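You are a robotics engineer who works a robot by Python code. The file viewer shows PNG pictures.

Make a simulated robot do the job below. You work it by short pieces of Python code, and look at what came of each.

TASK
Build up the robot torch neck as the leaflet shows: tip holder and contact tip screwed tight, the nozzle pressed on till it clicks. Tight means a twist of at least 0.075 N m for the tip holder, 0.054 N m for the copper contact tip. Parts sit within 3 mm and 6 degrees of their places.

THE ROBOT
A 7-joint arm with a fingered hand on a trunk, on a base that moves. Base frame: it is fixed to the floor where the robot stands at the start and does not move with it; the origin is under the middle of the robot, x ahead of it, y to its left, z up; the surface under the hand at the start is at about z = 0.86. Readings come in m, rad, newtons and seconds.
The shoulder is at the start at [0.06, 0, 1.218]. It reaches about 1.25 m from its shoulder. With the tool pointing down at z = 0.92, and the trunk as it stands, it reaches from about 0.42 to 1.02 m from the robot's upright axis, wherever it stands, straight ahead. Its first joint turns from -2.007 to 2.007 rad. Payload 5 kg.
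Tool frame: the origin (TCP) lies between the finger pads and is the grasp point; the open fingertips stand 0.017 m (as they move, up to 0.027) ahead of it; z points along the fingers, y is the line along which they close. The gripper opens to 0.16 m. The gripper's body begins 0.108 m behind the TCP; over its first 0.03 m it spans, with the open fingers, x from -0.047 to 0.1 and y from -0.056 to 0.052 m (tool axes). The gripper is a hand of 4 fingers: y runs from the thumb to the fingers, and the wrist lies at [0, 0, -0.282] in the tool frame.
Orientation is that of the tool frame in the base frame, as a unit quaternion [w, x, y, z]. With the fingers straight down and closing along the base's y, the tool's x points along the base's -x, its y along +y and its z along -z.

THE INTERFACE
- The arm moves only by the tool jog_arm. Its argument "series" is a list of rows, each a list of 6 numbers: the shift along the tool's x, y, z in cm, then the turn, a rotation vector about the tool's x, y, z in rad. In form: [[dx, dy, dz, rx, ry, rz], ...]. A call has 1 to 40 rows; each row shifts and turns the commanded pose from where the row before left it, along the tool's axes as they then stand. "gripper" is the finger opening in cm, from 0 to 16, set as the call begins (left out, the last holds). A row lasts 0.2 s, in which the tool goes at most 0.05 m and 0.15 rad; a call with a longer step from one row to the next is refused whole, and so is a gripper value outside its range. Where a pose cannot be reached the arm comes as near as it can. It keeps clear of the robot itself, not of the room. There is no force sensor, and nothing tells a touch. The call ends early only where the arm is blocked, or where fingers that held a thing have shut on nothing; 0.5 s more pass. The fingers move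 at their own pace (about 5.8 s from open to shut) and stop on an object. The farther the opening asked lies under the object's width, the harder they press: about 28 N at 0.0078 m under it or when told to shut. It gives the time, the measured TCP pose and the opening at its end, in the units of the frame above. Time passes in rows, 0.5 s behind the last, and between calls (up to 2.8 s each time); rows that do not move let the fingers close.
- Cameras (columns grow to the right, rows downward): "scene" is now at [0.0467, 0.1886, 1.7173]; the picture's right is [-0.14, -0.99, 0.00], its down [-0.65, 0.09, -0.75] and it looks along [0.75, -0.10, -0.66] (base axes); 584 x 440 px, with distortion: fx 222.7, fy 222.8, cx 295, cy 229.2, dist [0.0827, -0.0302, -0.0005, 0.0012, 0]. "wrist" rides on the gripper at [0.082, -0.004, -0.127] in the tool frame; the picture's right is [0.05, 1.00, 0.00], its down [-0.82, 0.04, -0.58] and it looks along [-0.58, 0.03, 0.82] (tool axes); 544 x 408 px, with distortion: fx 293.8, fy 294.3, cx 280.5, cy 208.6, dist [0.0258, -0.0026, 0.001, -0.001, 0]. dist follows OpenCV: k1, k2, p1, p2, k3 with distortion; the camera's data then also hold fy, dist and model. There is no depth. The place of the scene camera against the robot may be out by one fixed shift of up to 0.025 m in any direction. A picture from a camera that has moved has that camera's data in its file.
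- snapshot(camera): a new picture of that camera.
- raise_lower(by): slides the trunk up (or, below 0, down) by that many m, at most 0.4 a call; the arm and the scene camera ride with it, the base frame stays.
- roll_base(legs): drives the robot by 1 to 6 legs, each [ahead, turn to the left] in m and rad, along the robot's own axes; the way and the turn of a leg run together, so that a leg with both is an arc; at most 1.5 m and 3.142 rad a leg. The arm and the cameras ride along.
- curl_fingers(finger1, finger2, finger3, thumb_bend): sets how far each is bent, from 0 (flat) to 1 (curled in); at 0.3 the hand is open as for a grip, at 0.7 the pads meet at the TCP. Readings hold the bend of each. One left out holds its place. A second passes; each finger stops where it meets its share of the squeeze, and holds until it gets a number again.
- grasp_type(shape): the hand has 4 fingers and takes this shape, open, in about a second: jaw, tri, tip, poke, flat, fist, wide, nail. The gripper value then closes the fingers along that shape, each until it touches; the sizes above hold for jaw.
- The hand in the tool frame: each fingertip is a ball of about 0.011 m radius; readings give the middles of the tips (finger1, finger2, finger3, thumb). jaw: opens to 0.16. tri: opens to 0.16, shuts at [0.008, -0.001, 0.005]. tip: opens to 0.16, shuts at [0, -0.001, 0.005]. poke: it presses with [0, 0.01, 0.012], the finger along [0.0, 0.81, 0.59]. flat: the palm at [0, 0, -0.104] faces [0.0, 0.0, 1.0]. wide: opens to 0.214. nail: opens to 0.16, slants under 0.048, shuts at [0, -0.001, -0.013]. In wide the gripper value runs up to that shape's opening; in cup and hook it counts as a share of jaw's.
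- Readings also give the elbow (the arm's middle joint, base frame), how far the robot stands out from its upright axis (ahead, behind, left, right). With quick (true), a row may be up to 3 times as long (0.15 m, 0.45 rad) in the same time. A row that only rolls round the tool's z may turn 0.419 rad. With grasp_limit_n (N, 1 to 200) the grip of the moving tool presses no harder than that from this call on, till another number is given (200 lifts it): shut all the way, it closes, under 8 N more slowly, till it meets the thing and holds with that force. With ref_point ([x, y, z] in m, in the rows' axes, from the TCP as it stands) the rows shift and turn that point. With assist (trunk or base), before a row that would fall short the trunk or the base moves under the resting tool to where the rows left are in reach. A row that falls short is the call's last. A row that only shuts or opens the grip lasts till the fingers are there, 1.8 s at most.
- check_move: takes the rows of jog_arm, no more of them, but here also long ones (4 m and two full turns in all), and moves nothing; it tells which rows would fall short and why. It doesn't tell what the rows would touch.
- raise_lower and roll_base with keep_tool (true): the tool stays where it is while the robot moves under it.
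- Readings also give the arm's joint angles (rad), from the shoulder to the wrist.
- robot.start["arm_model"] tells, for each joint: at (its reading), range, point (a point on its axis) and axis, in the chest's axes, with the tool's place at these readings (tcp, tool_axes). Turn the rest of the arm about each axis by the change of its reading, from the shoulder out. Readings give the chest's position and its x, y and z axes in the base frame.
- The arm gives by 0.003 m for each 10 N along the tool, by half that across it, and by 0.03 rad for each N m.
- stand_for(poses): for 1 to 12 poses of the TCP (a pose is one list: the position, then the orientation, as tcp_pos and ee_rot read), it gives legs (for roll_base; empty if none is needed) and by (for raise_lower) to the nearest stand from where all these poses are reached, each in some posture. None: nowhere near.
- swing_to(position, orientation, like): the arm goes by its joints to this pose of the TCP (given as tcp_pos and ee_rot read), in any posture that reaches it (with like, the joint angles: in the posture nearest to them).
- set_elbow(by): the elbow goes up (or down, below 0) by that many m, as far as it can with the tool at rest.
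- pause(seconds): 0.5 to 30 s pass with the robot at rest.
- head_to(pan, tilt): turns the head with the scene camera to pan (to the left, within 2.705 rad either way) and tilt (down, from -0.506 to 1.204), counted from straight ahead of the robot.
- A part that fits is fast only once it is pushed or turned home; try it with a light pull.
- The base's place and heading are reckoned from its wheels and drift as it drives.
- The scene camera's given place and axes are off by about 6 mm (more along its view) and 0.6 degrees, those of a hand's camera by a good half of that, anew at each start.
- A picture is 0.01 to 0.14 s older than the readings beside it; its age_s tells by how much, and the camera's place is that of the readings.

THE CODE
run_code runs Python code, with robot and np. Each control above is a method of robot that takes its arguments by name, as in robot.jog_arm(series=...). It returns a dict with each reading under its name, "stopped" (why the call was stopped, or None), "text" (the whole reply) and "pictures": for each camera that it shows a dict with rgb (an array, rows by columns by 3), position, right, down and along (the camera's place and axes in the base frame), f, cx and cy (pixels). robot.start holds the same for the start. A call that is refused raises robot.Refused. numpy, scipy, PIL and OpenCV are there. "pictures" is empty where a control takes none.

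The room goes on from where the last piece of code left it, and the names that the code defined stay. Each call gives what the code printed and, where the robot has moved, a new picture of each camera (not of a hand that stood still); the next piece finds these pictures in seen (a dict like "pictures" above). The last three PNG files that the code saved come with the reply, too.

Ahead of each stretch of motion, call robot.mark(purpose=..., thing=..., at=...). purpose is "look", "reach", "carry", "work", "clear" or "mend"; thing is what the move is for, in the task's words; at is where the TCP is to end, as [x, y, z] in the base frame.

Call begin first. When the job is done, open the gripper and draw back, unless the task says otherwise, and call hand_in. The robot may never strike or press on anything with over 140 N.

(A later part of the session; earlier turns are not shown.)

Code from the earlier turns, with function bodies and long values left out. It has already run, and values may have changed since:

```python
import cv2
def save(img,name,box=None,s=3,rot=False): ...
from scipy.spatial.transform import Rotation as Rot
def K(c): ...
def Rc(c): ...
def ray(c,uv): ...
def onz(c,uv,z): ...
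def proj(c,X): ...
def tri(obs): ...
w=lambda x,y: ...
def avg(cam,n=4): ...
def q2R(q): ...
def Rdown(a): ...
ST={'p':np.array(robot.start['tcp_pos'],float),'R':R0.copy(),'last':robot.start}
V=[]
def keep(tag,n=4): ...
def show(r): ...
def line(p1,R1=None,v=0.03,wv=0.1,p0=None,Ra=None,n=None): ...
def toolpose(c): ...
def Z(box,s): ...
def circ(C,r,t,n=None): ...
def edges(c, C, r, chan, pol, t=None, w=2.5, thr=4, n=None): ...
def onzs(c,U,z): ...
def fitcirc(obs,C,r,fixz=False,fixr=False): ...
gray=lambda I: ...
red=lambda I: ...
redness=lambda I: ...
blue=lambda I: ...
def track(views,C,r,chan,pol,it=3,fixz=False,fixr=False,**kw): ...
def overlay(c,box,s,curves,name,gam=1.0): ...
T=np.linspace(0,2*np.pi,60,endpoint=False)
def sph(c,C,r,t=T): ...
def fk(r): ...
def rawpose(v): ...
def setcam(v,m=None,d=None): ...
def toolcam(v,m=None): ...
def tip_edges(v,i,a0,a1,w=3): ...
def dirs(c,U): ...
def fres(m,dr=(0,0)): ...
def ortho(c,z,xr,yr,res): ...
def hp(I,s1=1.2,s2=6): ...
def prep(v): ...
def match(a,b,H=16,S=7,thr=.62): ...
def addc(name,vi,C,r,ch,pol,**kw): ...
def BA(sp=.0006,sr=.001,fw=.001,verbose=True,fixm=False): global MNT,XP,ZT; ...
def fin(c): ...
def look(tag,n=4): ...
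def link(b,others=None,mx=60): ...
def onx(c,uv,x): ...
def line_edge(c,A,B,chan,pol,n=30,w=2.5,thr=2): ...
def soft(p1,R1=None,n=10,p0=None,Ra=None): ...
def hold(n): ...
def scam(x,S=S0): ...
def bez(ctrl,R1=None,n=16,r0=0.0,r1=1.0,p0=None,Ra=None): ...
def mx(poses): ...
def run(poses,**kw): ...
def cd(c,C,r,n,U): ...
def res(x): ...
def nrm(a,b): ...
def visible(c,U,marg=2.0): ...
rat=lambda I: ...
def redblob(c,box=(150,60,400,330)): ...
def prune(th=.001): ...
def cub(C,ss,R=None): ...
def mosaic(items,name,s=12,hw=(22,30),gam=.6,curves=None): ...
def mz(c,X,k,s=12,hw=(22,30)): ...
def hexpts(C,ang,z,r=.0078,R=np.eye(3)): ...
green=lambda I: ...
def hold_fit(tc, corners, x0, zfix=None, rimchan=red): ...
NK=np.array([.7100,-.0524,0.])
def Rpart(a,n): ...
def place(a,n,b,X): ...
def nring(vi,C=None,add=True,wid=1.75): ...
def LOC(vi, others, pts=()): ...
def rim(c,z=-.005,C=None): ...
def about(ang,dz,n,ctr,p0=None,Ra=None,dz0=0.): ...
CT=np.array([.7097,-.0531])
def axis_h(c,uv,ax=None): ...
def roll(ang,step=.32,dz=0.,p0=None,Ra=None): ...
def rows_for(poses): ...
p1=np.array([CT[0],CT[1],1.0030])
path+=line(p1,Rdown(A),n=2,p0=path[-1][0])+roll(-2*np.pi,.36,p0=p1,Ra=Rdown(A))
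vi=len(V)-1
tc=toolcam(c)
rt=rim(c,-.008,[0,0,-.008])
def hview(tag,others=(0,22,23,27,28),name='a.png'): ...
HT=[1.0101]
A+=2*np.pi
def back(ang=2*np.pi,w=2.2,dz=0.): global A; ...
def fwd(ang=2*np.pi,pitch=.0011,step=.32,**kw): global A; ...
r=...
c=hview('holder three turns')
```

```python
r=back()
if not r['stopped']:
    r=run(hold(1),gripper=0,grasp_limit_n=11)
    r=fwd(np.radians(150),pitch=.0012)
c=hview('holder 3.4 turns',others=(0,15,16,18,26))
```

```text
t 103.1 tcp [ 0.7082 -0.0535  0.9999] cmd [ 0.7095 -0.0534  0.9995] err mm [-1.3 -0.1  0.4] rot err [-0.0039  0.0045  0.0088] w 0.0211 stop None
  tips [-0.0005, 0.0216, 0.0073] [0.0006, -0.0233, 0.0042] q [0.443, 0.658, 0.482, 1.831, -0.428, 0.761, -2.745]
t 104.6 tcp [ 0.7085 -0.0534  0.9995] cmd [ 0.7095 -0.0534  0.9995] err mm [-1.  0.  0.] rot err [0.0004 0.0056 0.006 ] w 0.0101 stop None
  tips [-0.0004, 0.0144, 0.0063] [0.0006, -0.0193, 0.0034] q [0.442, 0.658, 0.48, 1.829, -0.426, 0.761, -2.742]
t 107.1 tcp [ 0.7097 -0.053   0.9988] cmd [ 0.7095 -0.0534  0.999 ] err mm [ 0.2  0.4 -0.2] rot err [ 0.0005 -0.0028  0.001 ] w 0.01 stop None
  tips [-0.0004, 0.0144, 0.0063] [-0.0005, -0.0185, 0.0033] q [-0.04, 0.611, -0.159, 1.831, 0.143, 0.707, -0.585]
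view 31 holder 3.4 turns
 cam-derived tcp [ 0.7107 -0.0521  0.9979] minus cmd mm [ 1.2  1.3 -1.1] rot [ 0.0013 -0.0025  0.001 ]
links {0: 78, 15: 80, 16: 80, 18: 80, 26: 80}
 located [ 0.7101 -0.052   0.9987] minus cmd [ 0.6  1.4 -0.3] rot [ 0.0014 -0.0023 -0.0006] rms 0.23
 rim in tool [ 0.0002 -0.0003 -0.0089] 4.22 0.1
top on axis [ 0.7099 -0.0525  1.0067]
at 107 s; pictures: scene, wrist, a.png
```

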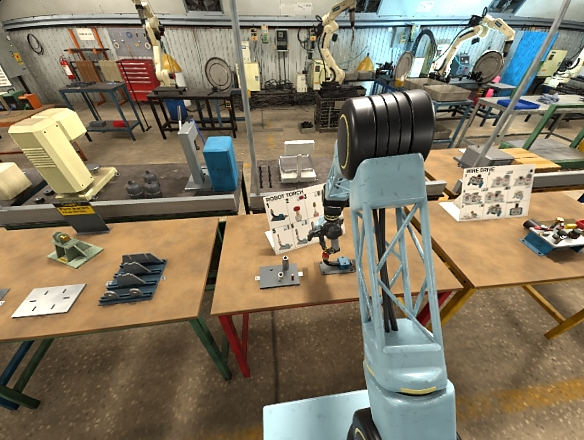

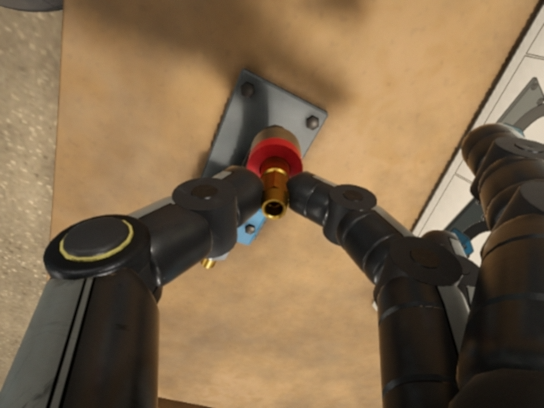

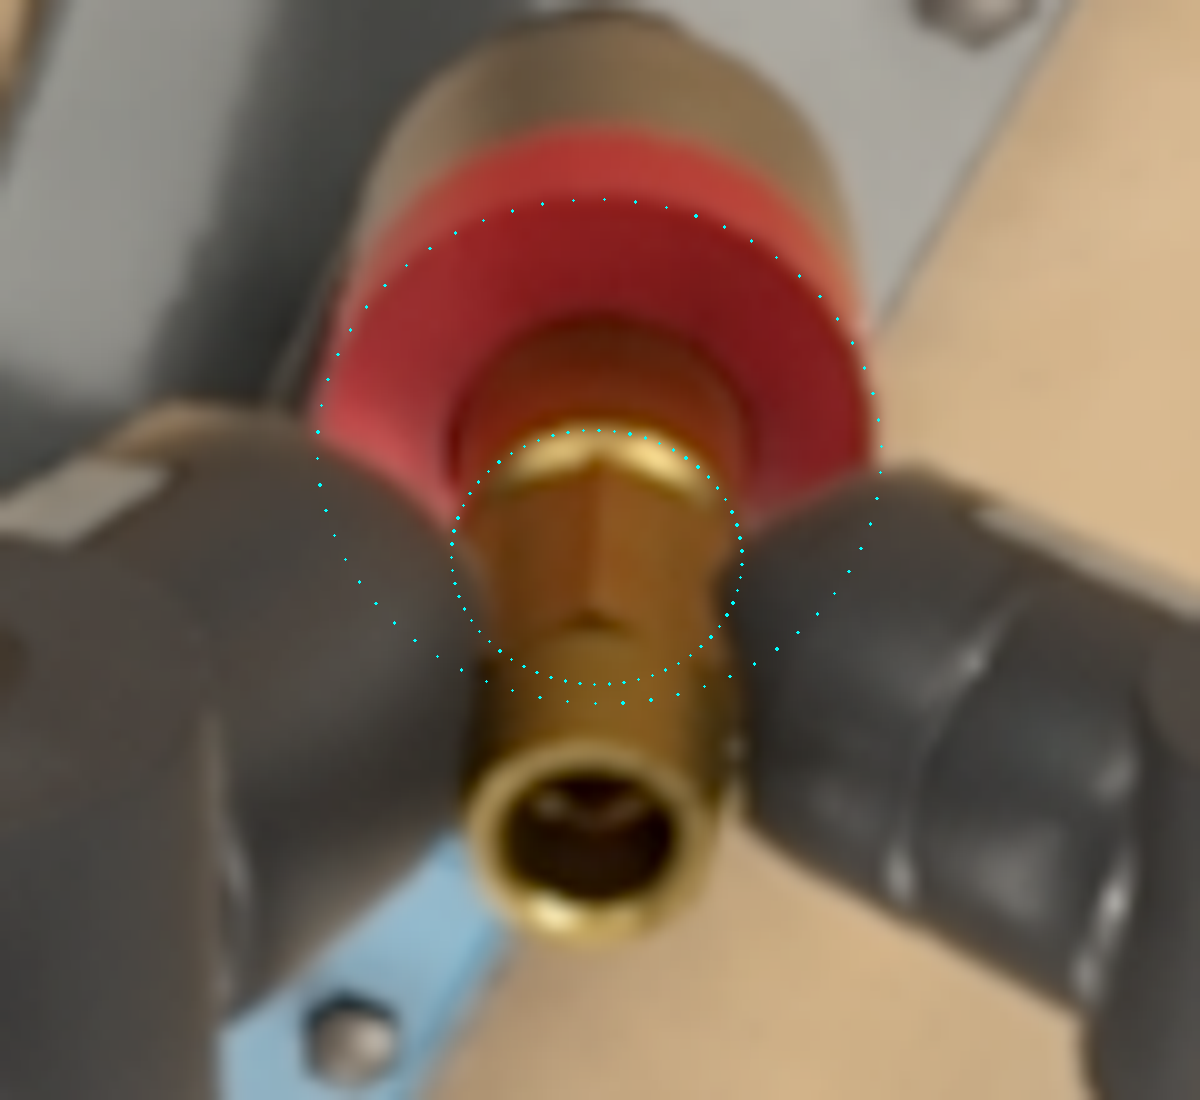

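```python
r=fwd(np.radians(105),pitch=.0012,step=.27)
c=hview('holder 3.7 turns',others=(0,15,16,26,31))
```

```text
t 109.8 tcp [ 0.7104 -0.0522  0.9992] cmd [ 0.7095 -0.0534  0.9987] err mm [0.9 1.2 0.5] rot err [ 0.0001 -0.002   0.0079] w 0.01 stop None
  tips [-0.0004, 0.0144, 0.0063] [-0.0005, -0.0185, 0.0033] q [-0.38, 0.698, -0.621, 1.831, 0.555, 0.791, 0.909]
view 32 holder 3.7 turns
 cam-derived tcp [ 0.7091 -0.0528  0.9998] minus cmd mm [-0.4  0.6  1.1] rot [-0.0006 -0.0016  0.007 ]
links {0: 26, 15: 25, 16: 15, 26: 17, 31: 20}
 located [ 0.7102 -0.0529  0.9988] minus cmd [0.7 0.5 0.2] rot [ 0.0007 -0.0011  0.0055] rms 0.26
 rim in tool [ 0.0001 -0.0004 -0.0079] 4.25 0.2
top on axis [ 0.71   -0.0525  1.0064]
at 110 s; pictures: scene, wrist, a.png
```

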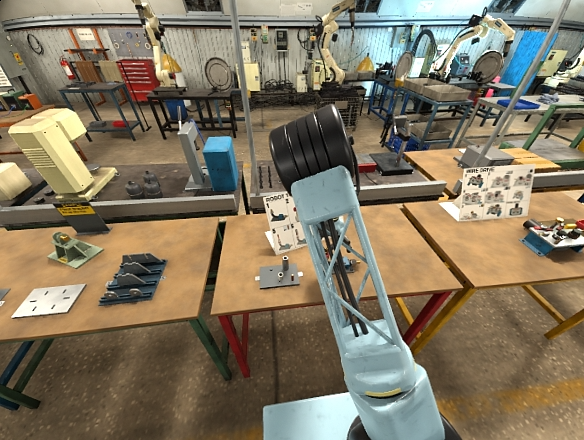

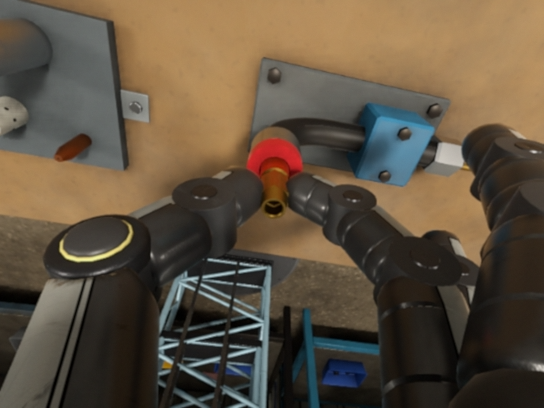

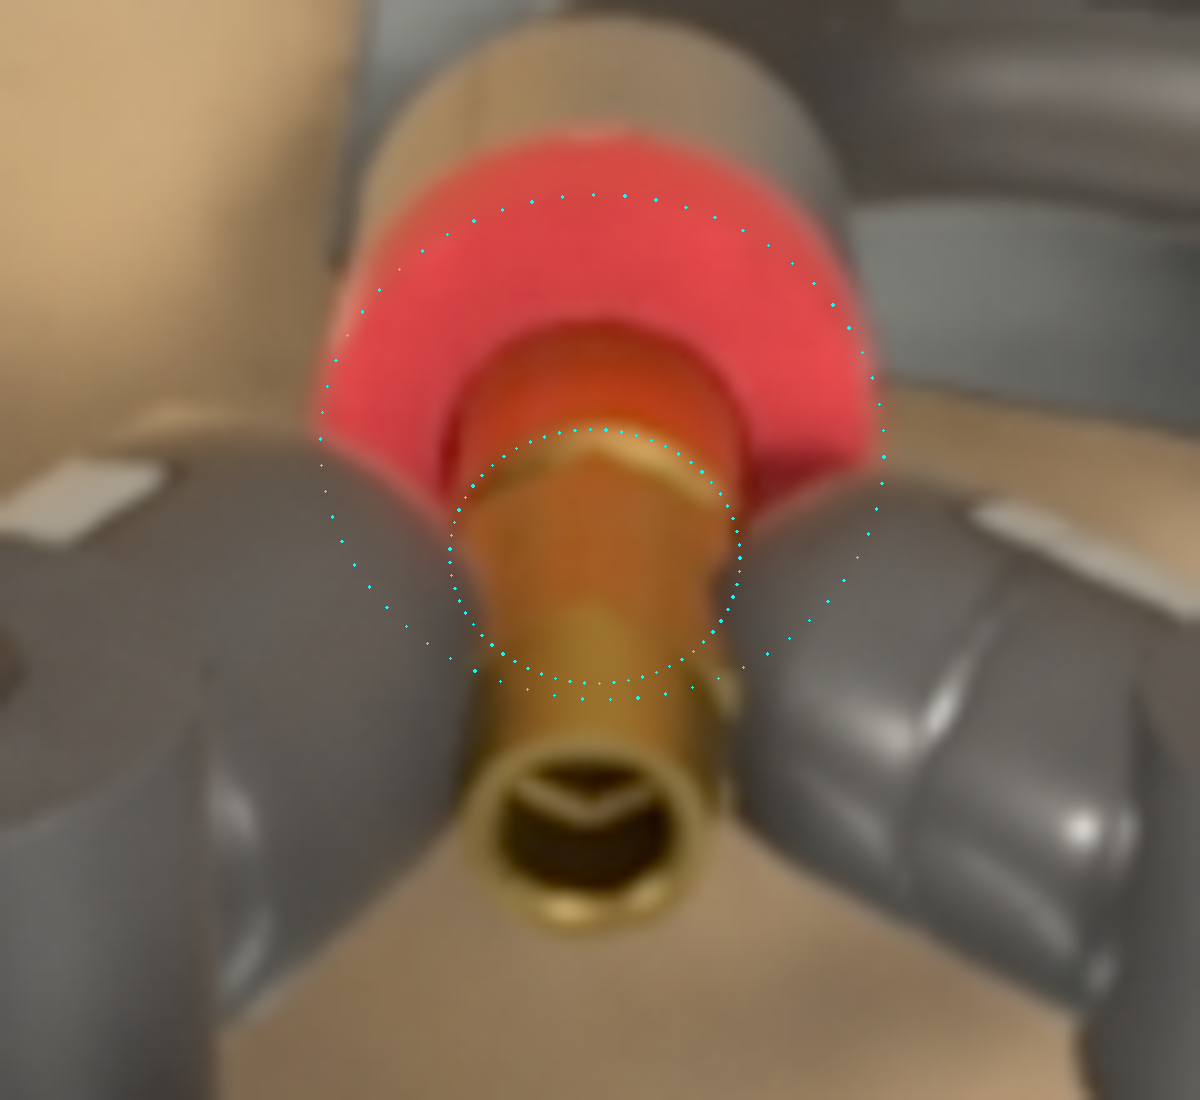

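```python
r=fwd(np.radians(105),pitch=.0012,step=.27)
c=hview('holder 4 turns')
```

```text
t 111.8 tcp [ 0.7101 -0.0516  0.9979] cmd [ 0.7095 -0.0534  0.9983] err mm [ 0.6  1.8 -0.4] rot err [-0.0013  0.0015  0.0017] w 0.0097 stop None
  tips [-0.0004, 0.0144, 0.0063] [-0.0001, -0.0186, 0.0037] q [-0.623, 0.878, -1.002, 1.831, 0.901, 0.97, 2.496]
view 33 holder 4 turns
 cam-derived tcp [ 0.709  -0.0511  0.9999] minus cmd mm [-0.5  2.3  1.6] rot [-0.001   0.0033  0.0013]
noz 33 [0.7271 0.135  0.9484] 11.56 0.26 48
links {0: 80, 22: 80, 23: 80, 27: 80, 28: 80}
 located [ 0.7091 -0.0523  0.9985] minus cmd [-0.4  1.1  0.2] rot [-0.0003  0.003   0.0008] rms 0.32
 rim in tool [ 0.     -0.0008 -0.0079] 4.4 0.04
top on axis [ 0.7099 -0.0524  1.0064]
at 112 s; pictures: scene, wrist, a.png
```

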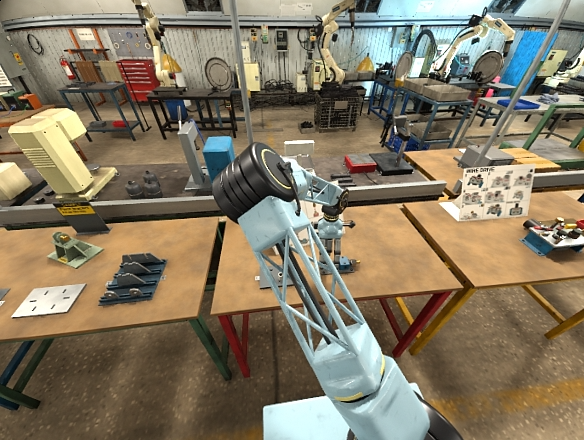

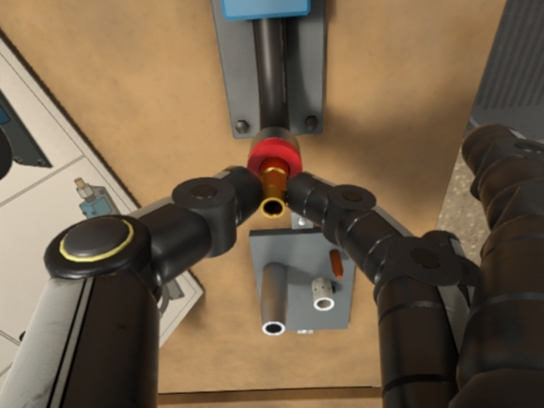

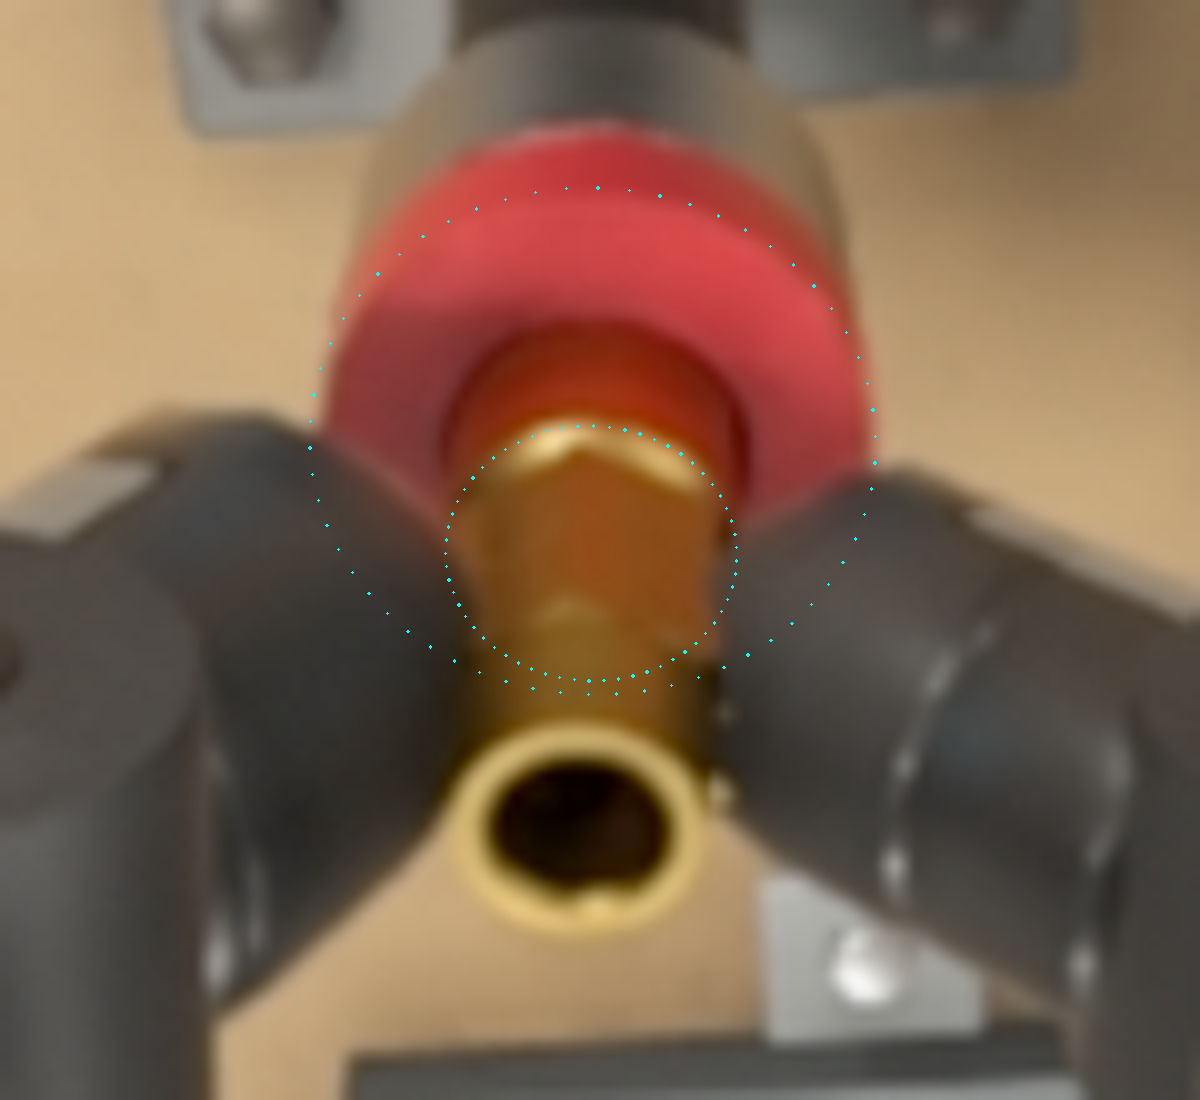

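```python
V[33]['rgb']=avg('wrist',10)[0]['rgb']
p=ST['p'];R=ST['R']
path=hold(2)+[(p.copy(),R@Rot.from_rotvec([0,0,a]).as_matrix()) for a in(.08,.19,.31,.40)]
r=run(path,gripper=0,grasp_limit_n=18);A+=.4
print([l for l in r['text'].split('\n') if 'allow' in l])
c=hview('holder tightened',others=(0,22,23,25,33));c['rgb']=avg('wrist',10)[0]['rgb']
def unwrap(c,z0,z1,r=.0072,n=200):
    d=c['position']-NK;a0=np.degrees(np.arctan2(d[1],d[0]))
    ang=np.radians(np.linspace(-170,-30,560));zs=np.linspace(z1,z0,n)
    X=np.array([[NK[0]+r*np.cos(a),NK[1]+r*np.sin(a),z] for z in zs for a in ang]);U=proj(c,X).astype(np.float32).reshape(n,-1,2)
    return cv2.remap(c['rgb'].astype(np.float32),U[...,0],U[...,1],cv2.INTER_CUBIC)
mosaic([(V[i],NK+[0,0,.997]) for i in(30,33,34)],'b.png',s=13,hw=(20,32),gam=.8,curves=lambda c:[(proj(c,[[NK[0]+.0078*np.cos(np.radians(a)),NK[1]+.0078*np.sin(np.radians(a)),z] for z in(.9823,.9985) for a in range(-158,-30,10)]),'cyan'),(proj(c,[[NK[0]+.0078*np.cos(np.radians(a)),NK[1]+.0078*np.sin(np.radians(a)),z] for z in(.9823,.983,.9978,.9985) for a in(-98,-158,-38)]),'white')])
```

```text
t 113.3 tcp [ 0.7102 -0.0516  0.9977] cmd [ 0.7095 -0.0534  0.9983] err mm [ 0.7  1.8 -0.6] rot err [-0.0055  0.0015  0.0113] w 0.0097 stop None
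  tips [-0.0004, 0.0144, 0.0063] [-0.0001, -0.0186, 0.0037] q [-0.66, 0.929, -1.073, 1.831, 0.969, 1.019, 2.841]
["joints allow a turn about the tool's z of: [0.349, -6.283]"]
view 34 holder tightened
 cam-derived tcp [ 0.7098 -0.0511  0.9988] minus cmd mm [0.3 2.3 0.5] rot [-0.0005  0.0032  0.0101]
links {0: 80, 22: 80, 23: 80, 25: 80, 33: 80}
 located [ 0.7093 -0.0523  0.9983] minus cmd [-0.2  1.1 -0. ] rot [-0.0002  0.0025  0.0109] rms 0.32
 rim in tool [-0.0001 -0.0006 -0.0081] 4.32 0.09
top on axis [ 0.7099 -0.0524  1.0062]
at 113 s; pictures: scene, wrist, a.png, b.png
```

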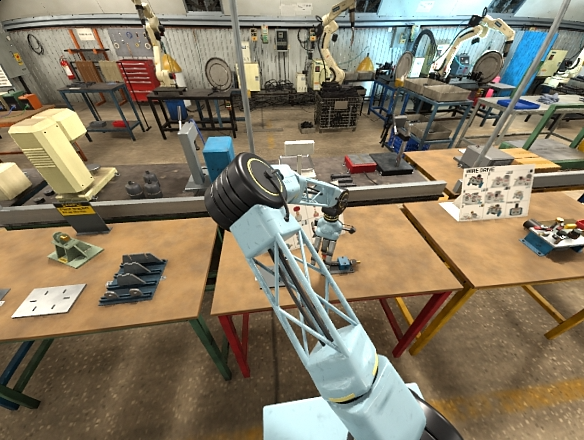

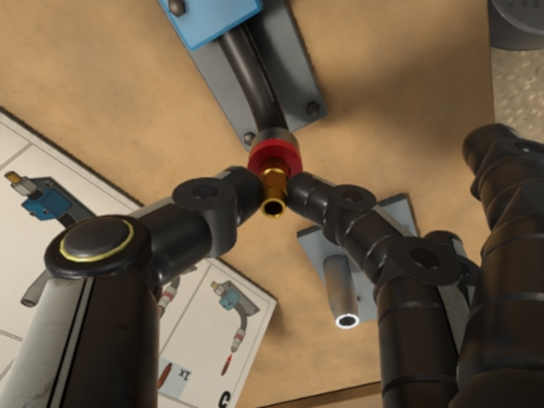

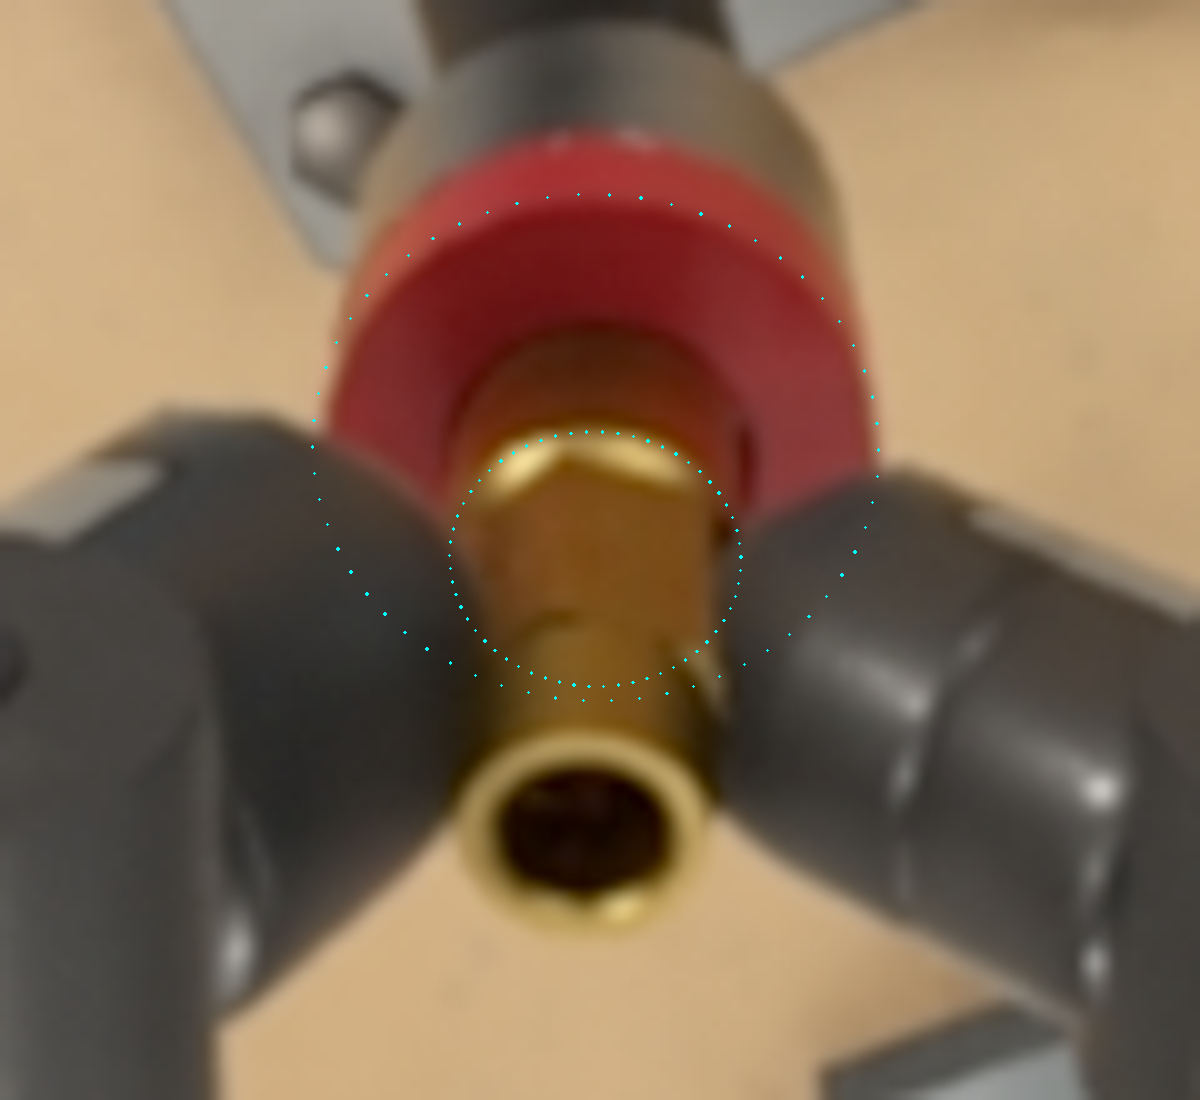

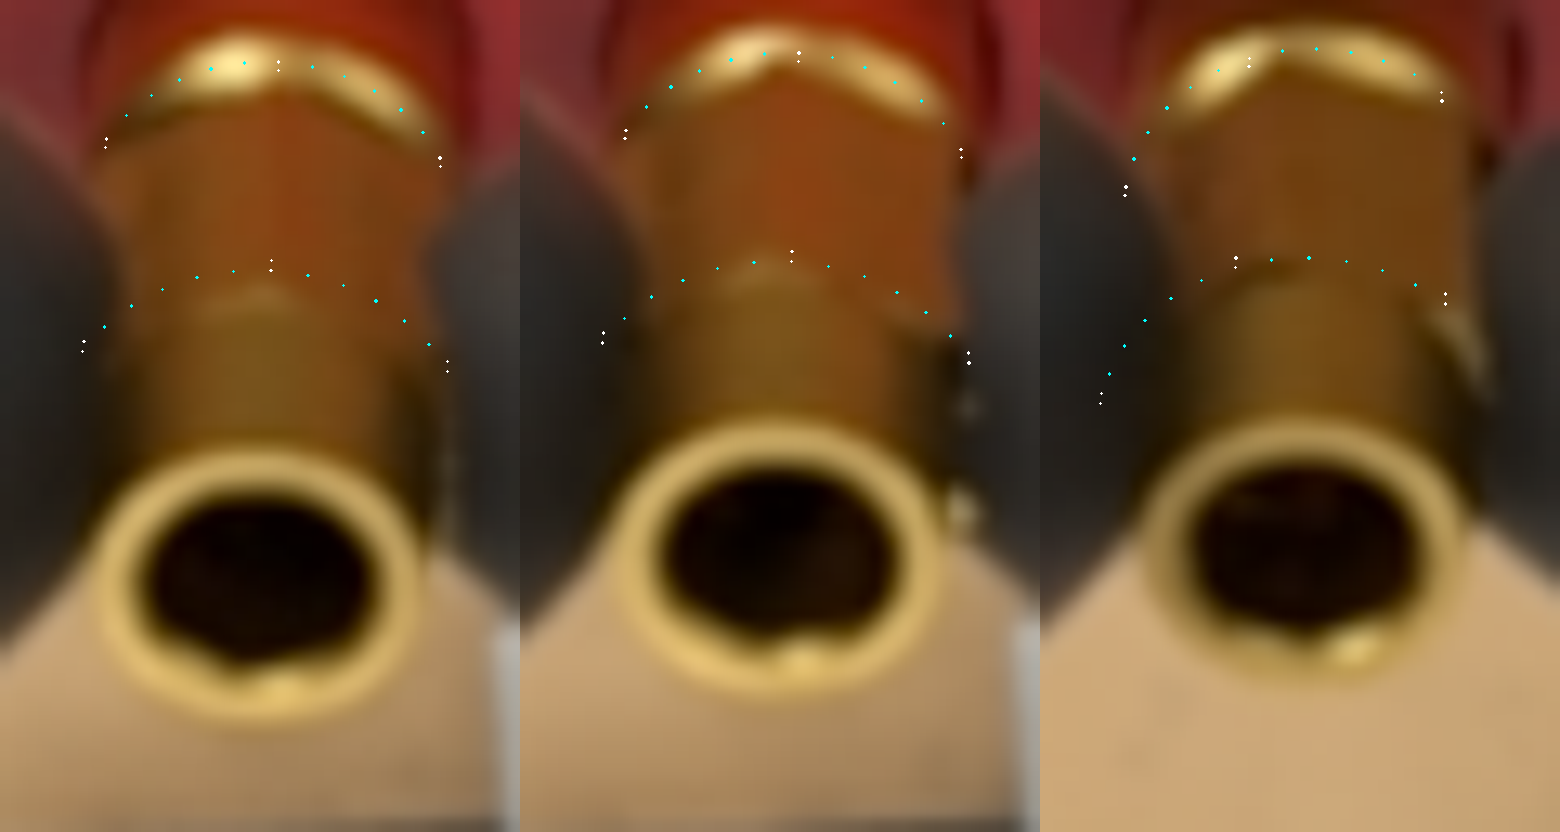

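```python
p=ST['p'];R=ST['R']
path=[(p.copy(),R@Rot.from_rotvec([0,0,a]).as_matrix()) for a in(.08,.18,.26)]
print(robot.check_move(series=rows_for(path))['text'])
r=run(path);A+=.26
print([l for l in r['text'].split('\n') if 'allow' in l])
c=hview('holder tightened 2',others=(0,22,23,25,34));c['rgb']=avg('wrist',10)[0]['rgb']
def hexmos(L,name='b.png'):
    mosaic([(V[i],NK+[0,0,.997]) for i in L],name,s=13,hw=(20,32),gam=.8,curves=lambda c:[(proj(c,[[NK[0]+.0078*np.cos(np.radians(a)),NK[1]+.0078*np.sin(np.radians(a)),z] for z in(.9823,.9985) for a in range(-158,202,10) if (c['position']-NK)[:2]@[np.cos(np.radians(a)),np.sin(np.radians(a))]>0]),'cyan'),(proj(c,[[NK[0]+.0078*np.cos(np.radians(a)),NK[1]+.0078*np.sin(np.radians(a)),z] for z in(.9823,.983,.9978,.9985) for a in range(-158,202,60) if (c['position']-NK)[:2]@[np.cos(np.radians(a)),np.sin(np.radians(a))]>0]),'white')])
hexmos((33,34,35))
```

```text
every row is in reach
fingertips at the last pose, as now bent (base frame): [[0.622, -0.007, 0.993], [0.7, -0.043, 0.992], [0.664, 0.036, 0.994], [0.722, -0.065, 0.994]]
t 114.4 tcp [ 0.707  -0.0547  0.9976] cmd [ 0.7095 -0.0534  0.9983] err mm [-2.5 -1.3 -0.7] rot err [-0.0008  0.0019  0.0064] w 0.0098 stop None
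  tips [-0.0004, 0.0144, 0.0063] [-0.0001, -0.0186, 0.0037] q [-0.731, 1.07, -1.244, 1.834, 1.129, 1.164, 3.007]
["joints allow a turn about the tool's z of: [0.0, -6.283]"]
view 35 holder tightened 2
 cam-derived tcp [ 0.7065 -0.0534  0.9991] minus cmd mm [-3.  -0.   0.8] rot [-0.0002  0.002   0.0056]
links {0: 80, 22: 80, 23: 80, 25: 80, 34: 80}
 located [ 0.7071 -0.0545  0.9986] minus cmd [-2.4 -1.1  0.3] rot [0.0032 0.0008 0.0056] rms 0.25
 rim in tool [-0.0035 -0.0005 -0.0076] 4.28 0.11
top on axis [ 0.71   -0.0524  1.0062]
at 114 s; pictures: scene, wrist, a.png, b.png
```

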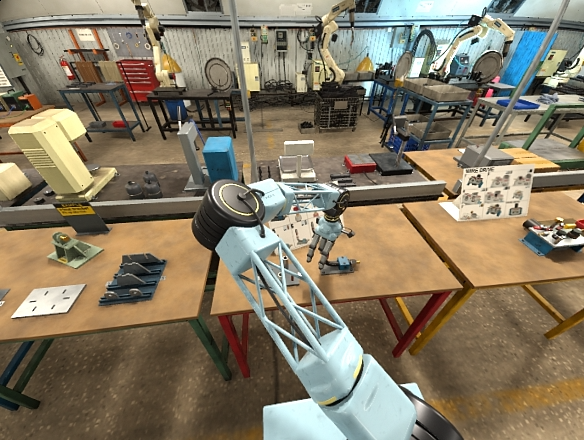

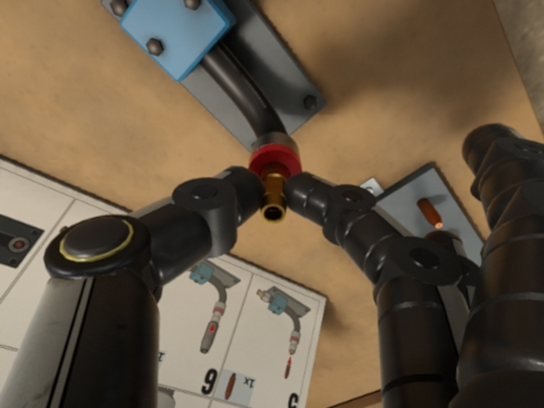

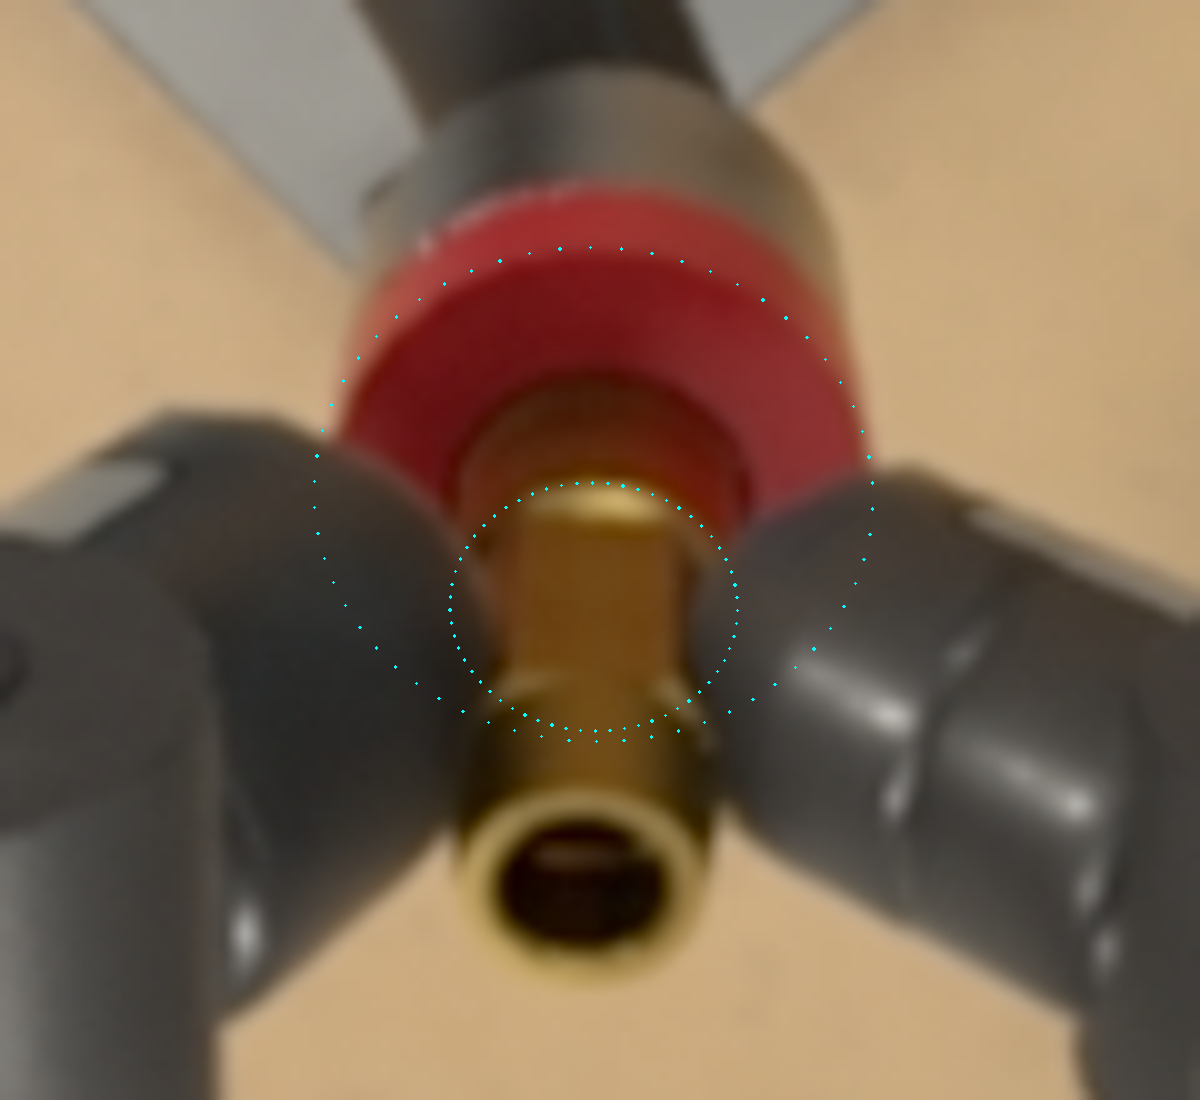

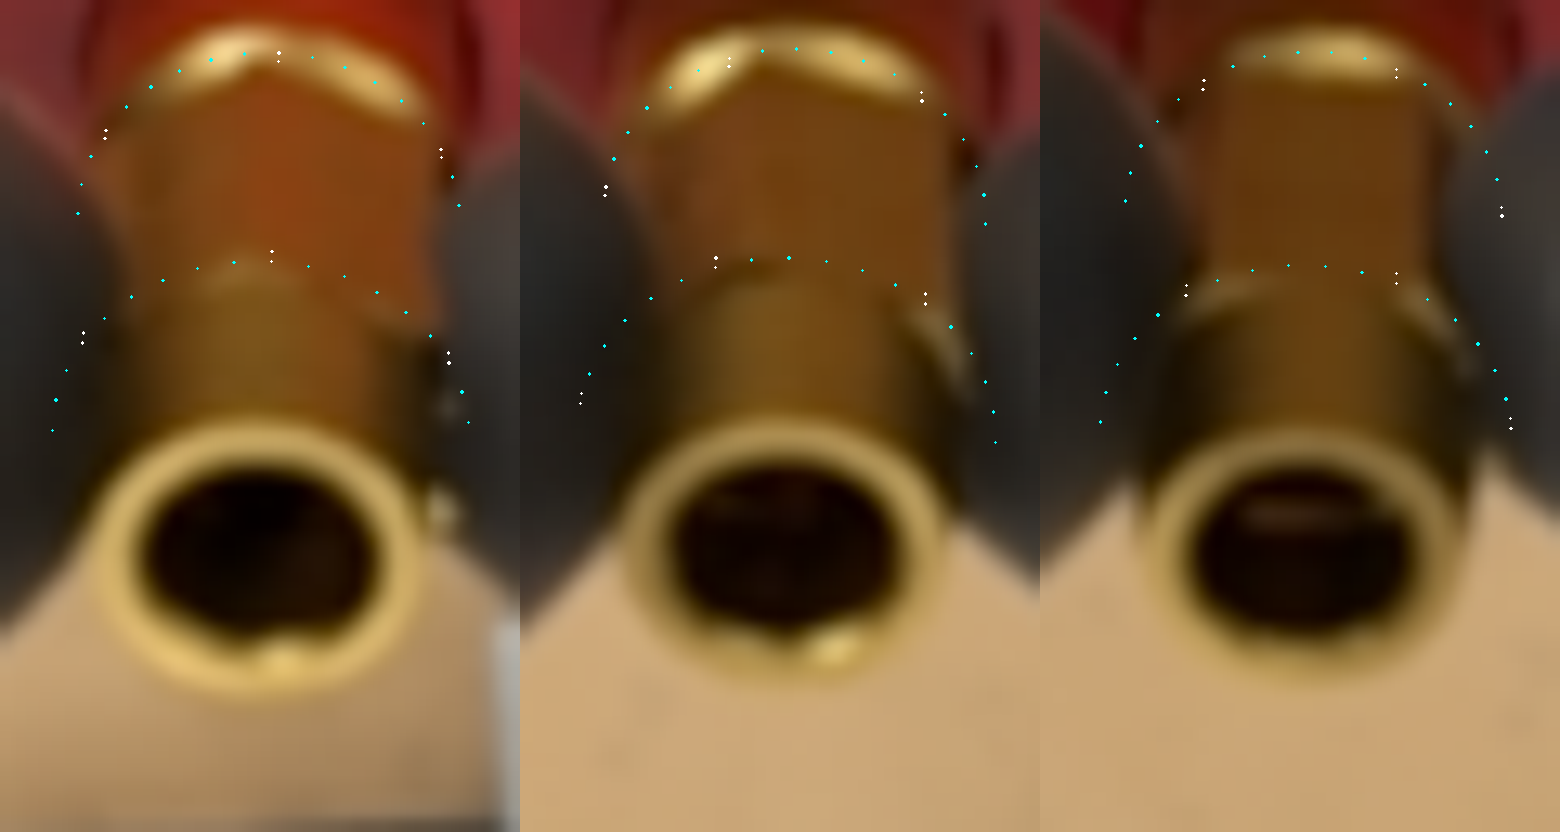

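```python
r=run(hold(4)+roll(-(A-.836),.36,dz=.0004),gripper=2.4);A=.836
c=hview('holder released',others=(0,15,16,18,31));c['rgb']=avg('wrist',10)[0]['rgb']
hexmos((35,36))
```

```text
t 120.2 tcp [ 0.7087 -0.0519  0.9986] cmd [ 0.7095 -0.0534  0.9987] err mm [-0.8  1.5 -0.1] rot err [ 0.0063 -0.0006  0.0063] w 0.0256 stop None
  tips [0.0, 0.0231, 0.0058] [-0.0001, -0.0243, 0.0039] q [-0.161, 0.627, -0.321, 1.833, 0.29, 0.728, -1.061]
view 36 holder released
 cam-derived tcp [ 0.7081 -0.0529  0.9986] minus cmd mm [-1.4  0.5 -0.1] rot [ 0.004  -0.0022  0.0037]
links {0: 80, 15: 80, 16: 80, 18: 80, 31: 80}
 located [ 0.7087 -0.053   0.9992] minus cmd [-0.8  0.4  0.5] rot [ 0.0056 -0.0023  0.004 ] rms 0.21
 rim in tool [-0.0003  0.0013 -0.007 ] 4.34 0.06
top on axis [ 0.7099 -0.0525  1.0061]
at 120 s; pictures: scene, wrist, a.png, b.png
```

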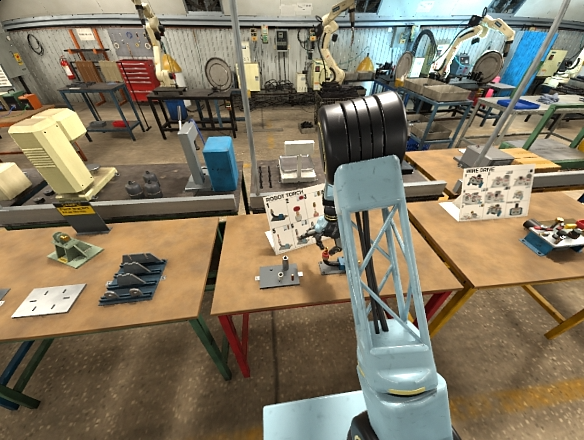

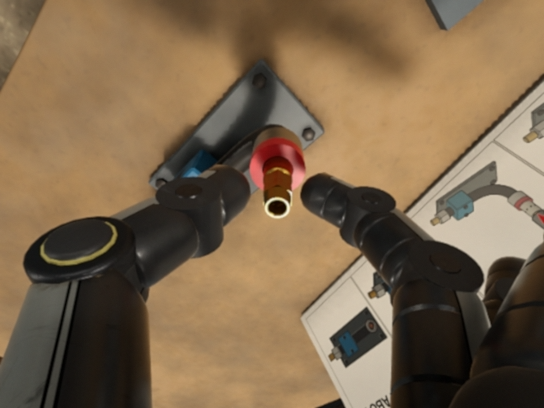

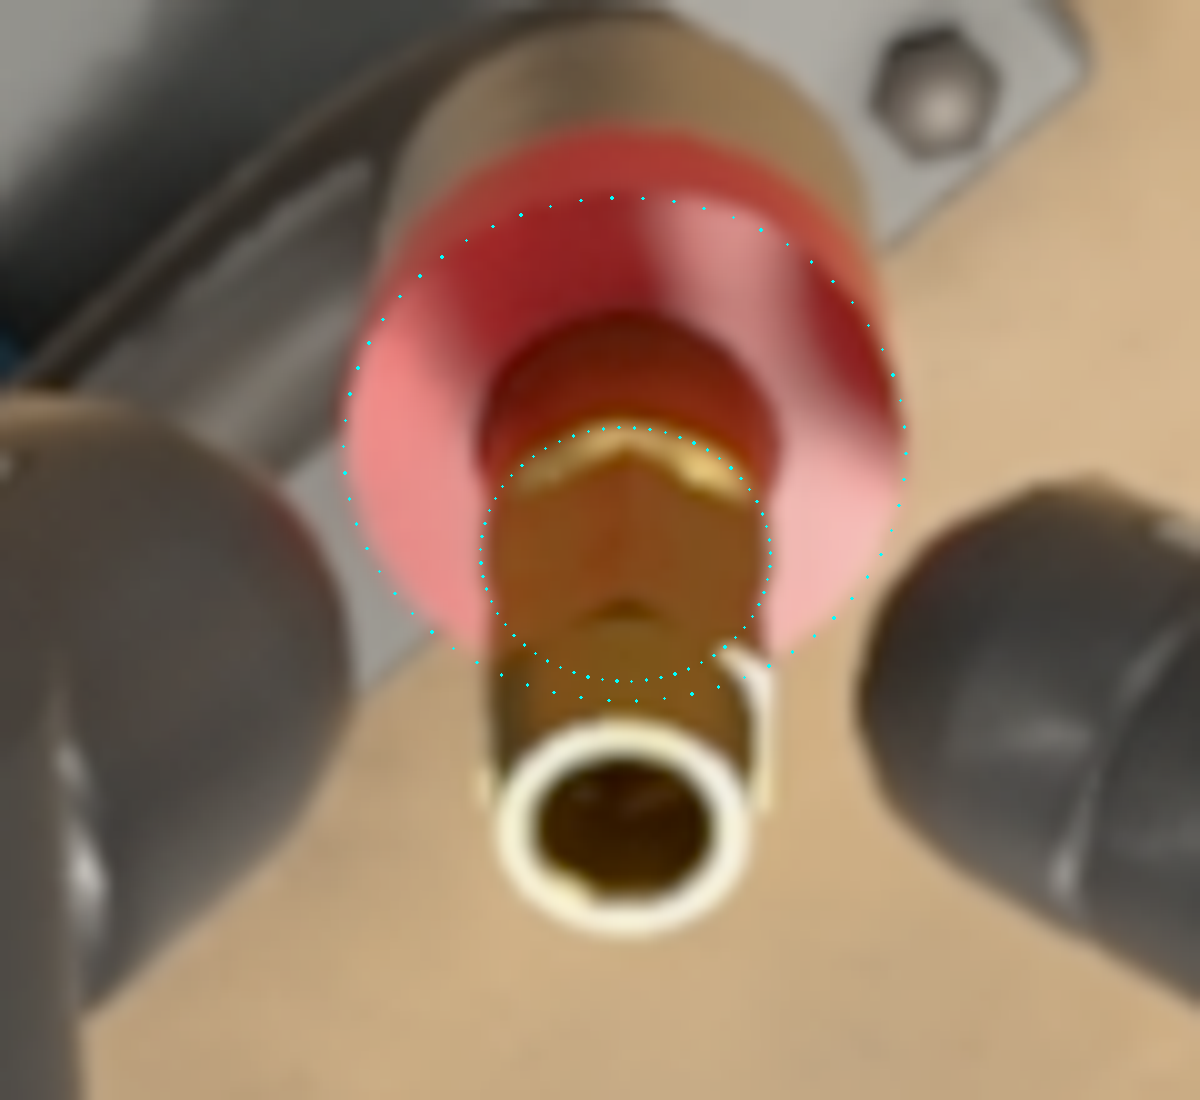

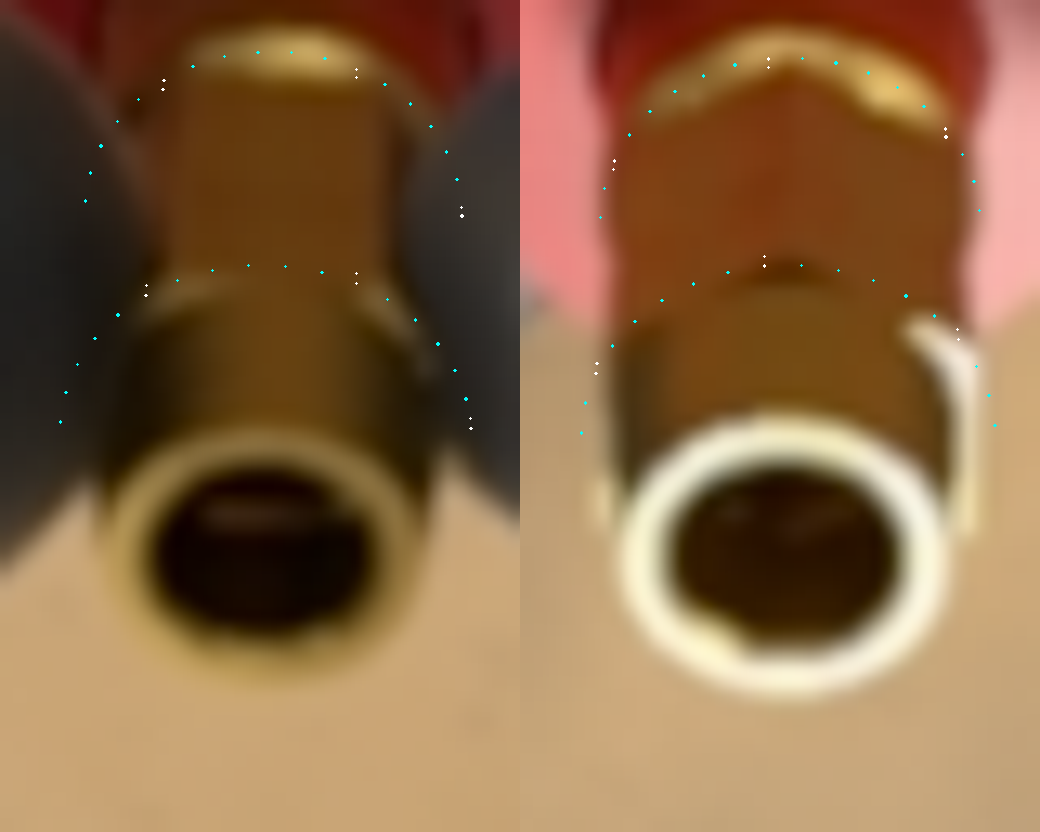

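```python
r=run(line(ST['p']+[.0007,.0003,-.0004],n=1)*1,gripper=0,grasp_limit_n=26)
r=run(hold(1),gripper=0,grasp_limit_n=26)
p=ST['p'];R=ST['R']
path=[(p.copy(),R@Rot.from_rotvec([0,0,a]).as_matrix()) for a in(.07,.17,.28,.38,.45)]
r=run(path);A+=.45
c=hview('holder final twist',others=(0,15,16,31,36));c['rgb']=avg('wrist',10)[0]['rgb']
hexmos((36,37))
```

```text
t 121.7 tcp [ 0.7103 -0.0513  0.9974] cmd [ 0.7102 -0.0531  0.9983] err mm [ 0.1  1.8 -0.9] rot err [ 0.0055 -0.0024  0.0063] w 0.0103 stop None
  tips [0.0001, 0.0133, 0.0066] [0.0001, -0.0168, 0.0025] q [-0.161, 0.63, -0.319, 1.829, 0.29, 0.728, -1.059]
t 122.2 tcp [ 0.7103 -0.0513  0.9974] cmd [ 0.7102 -0.0531  0.9983] err mm [ 0.1  1.8 -0.9] rot err [ 0.0055 -0.0024  0.0063] w 0.0103 stop None
  tips [0.0001, 0.0133, 0.0066] [0.0001, -0.0168, 0.0025] q [-0.161, 0.63, -0.319, 1.829, 0.291, 0.728, -1.061]
t 123.5 tcp [ 0.7117 -0.0537  0.9985] cmd [ 0.7102 -0.0531  0.9983] err mm [ 1.5 -0.6  0.2] rot err [ 0.0036 -0.0052  0.019 ] w 0.0108 stop None
  tips [0.0001, 0.0157, 0.0053] [0.0001, -0.0168, 0.0025] q [-0.232, 0.644, -0.417, 1.831, 0.377, 0.738, -0.695]
view 37 holder final twist
 cam-derived tcp [ 0.7098 -0.0534  1.0002] minus cmd mm [-0.4 -0.3  1.9] rot [ 0.0045 -0.0083  0.0165]
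links {0: 78, 15: 80, 16: 80, 31: 80, 36: 80}
 located [ 0.7106 -0.0536  0.9986] minus cmd [ 0.4 -0.5  0.3] rot [ 0.0046 -0.0075  0.0223] rms 0.23
 rim in tool [ 0.0013 -0.0003 -0.0075] 4.35 0.09
top on axis [ 0.7099 -0.0524  1.006 ]
at 123 s; pictures: scene, wrist, a.png, b.png
```

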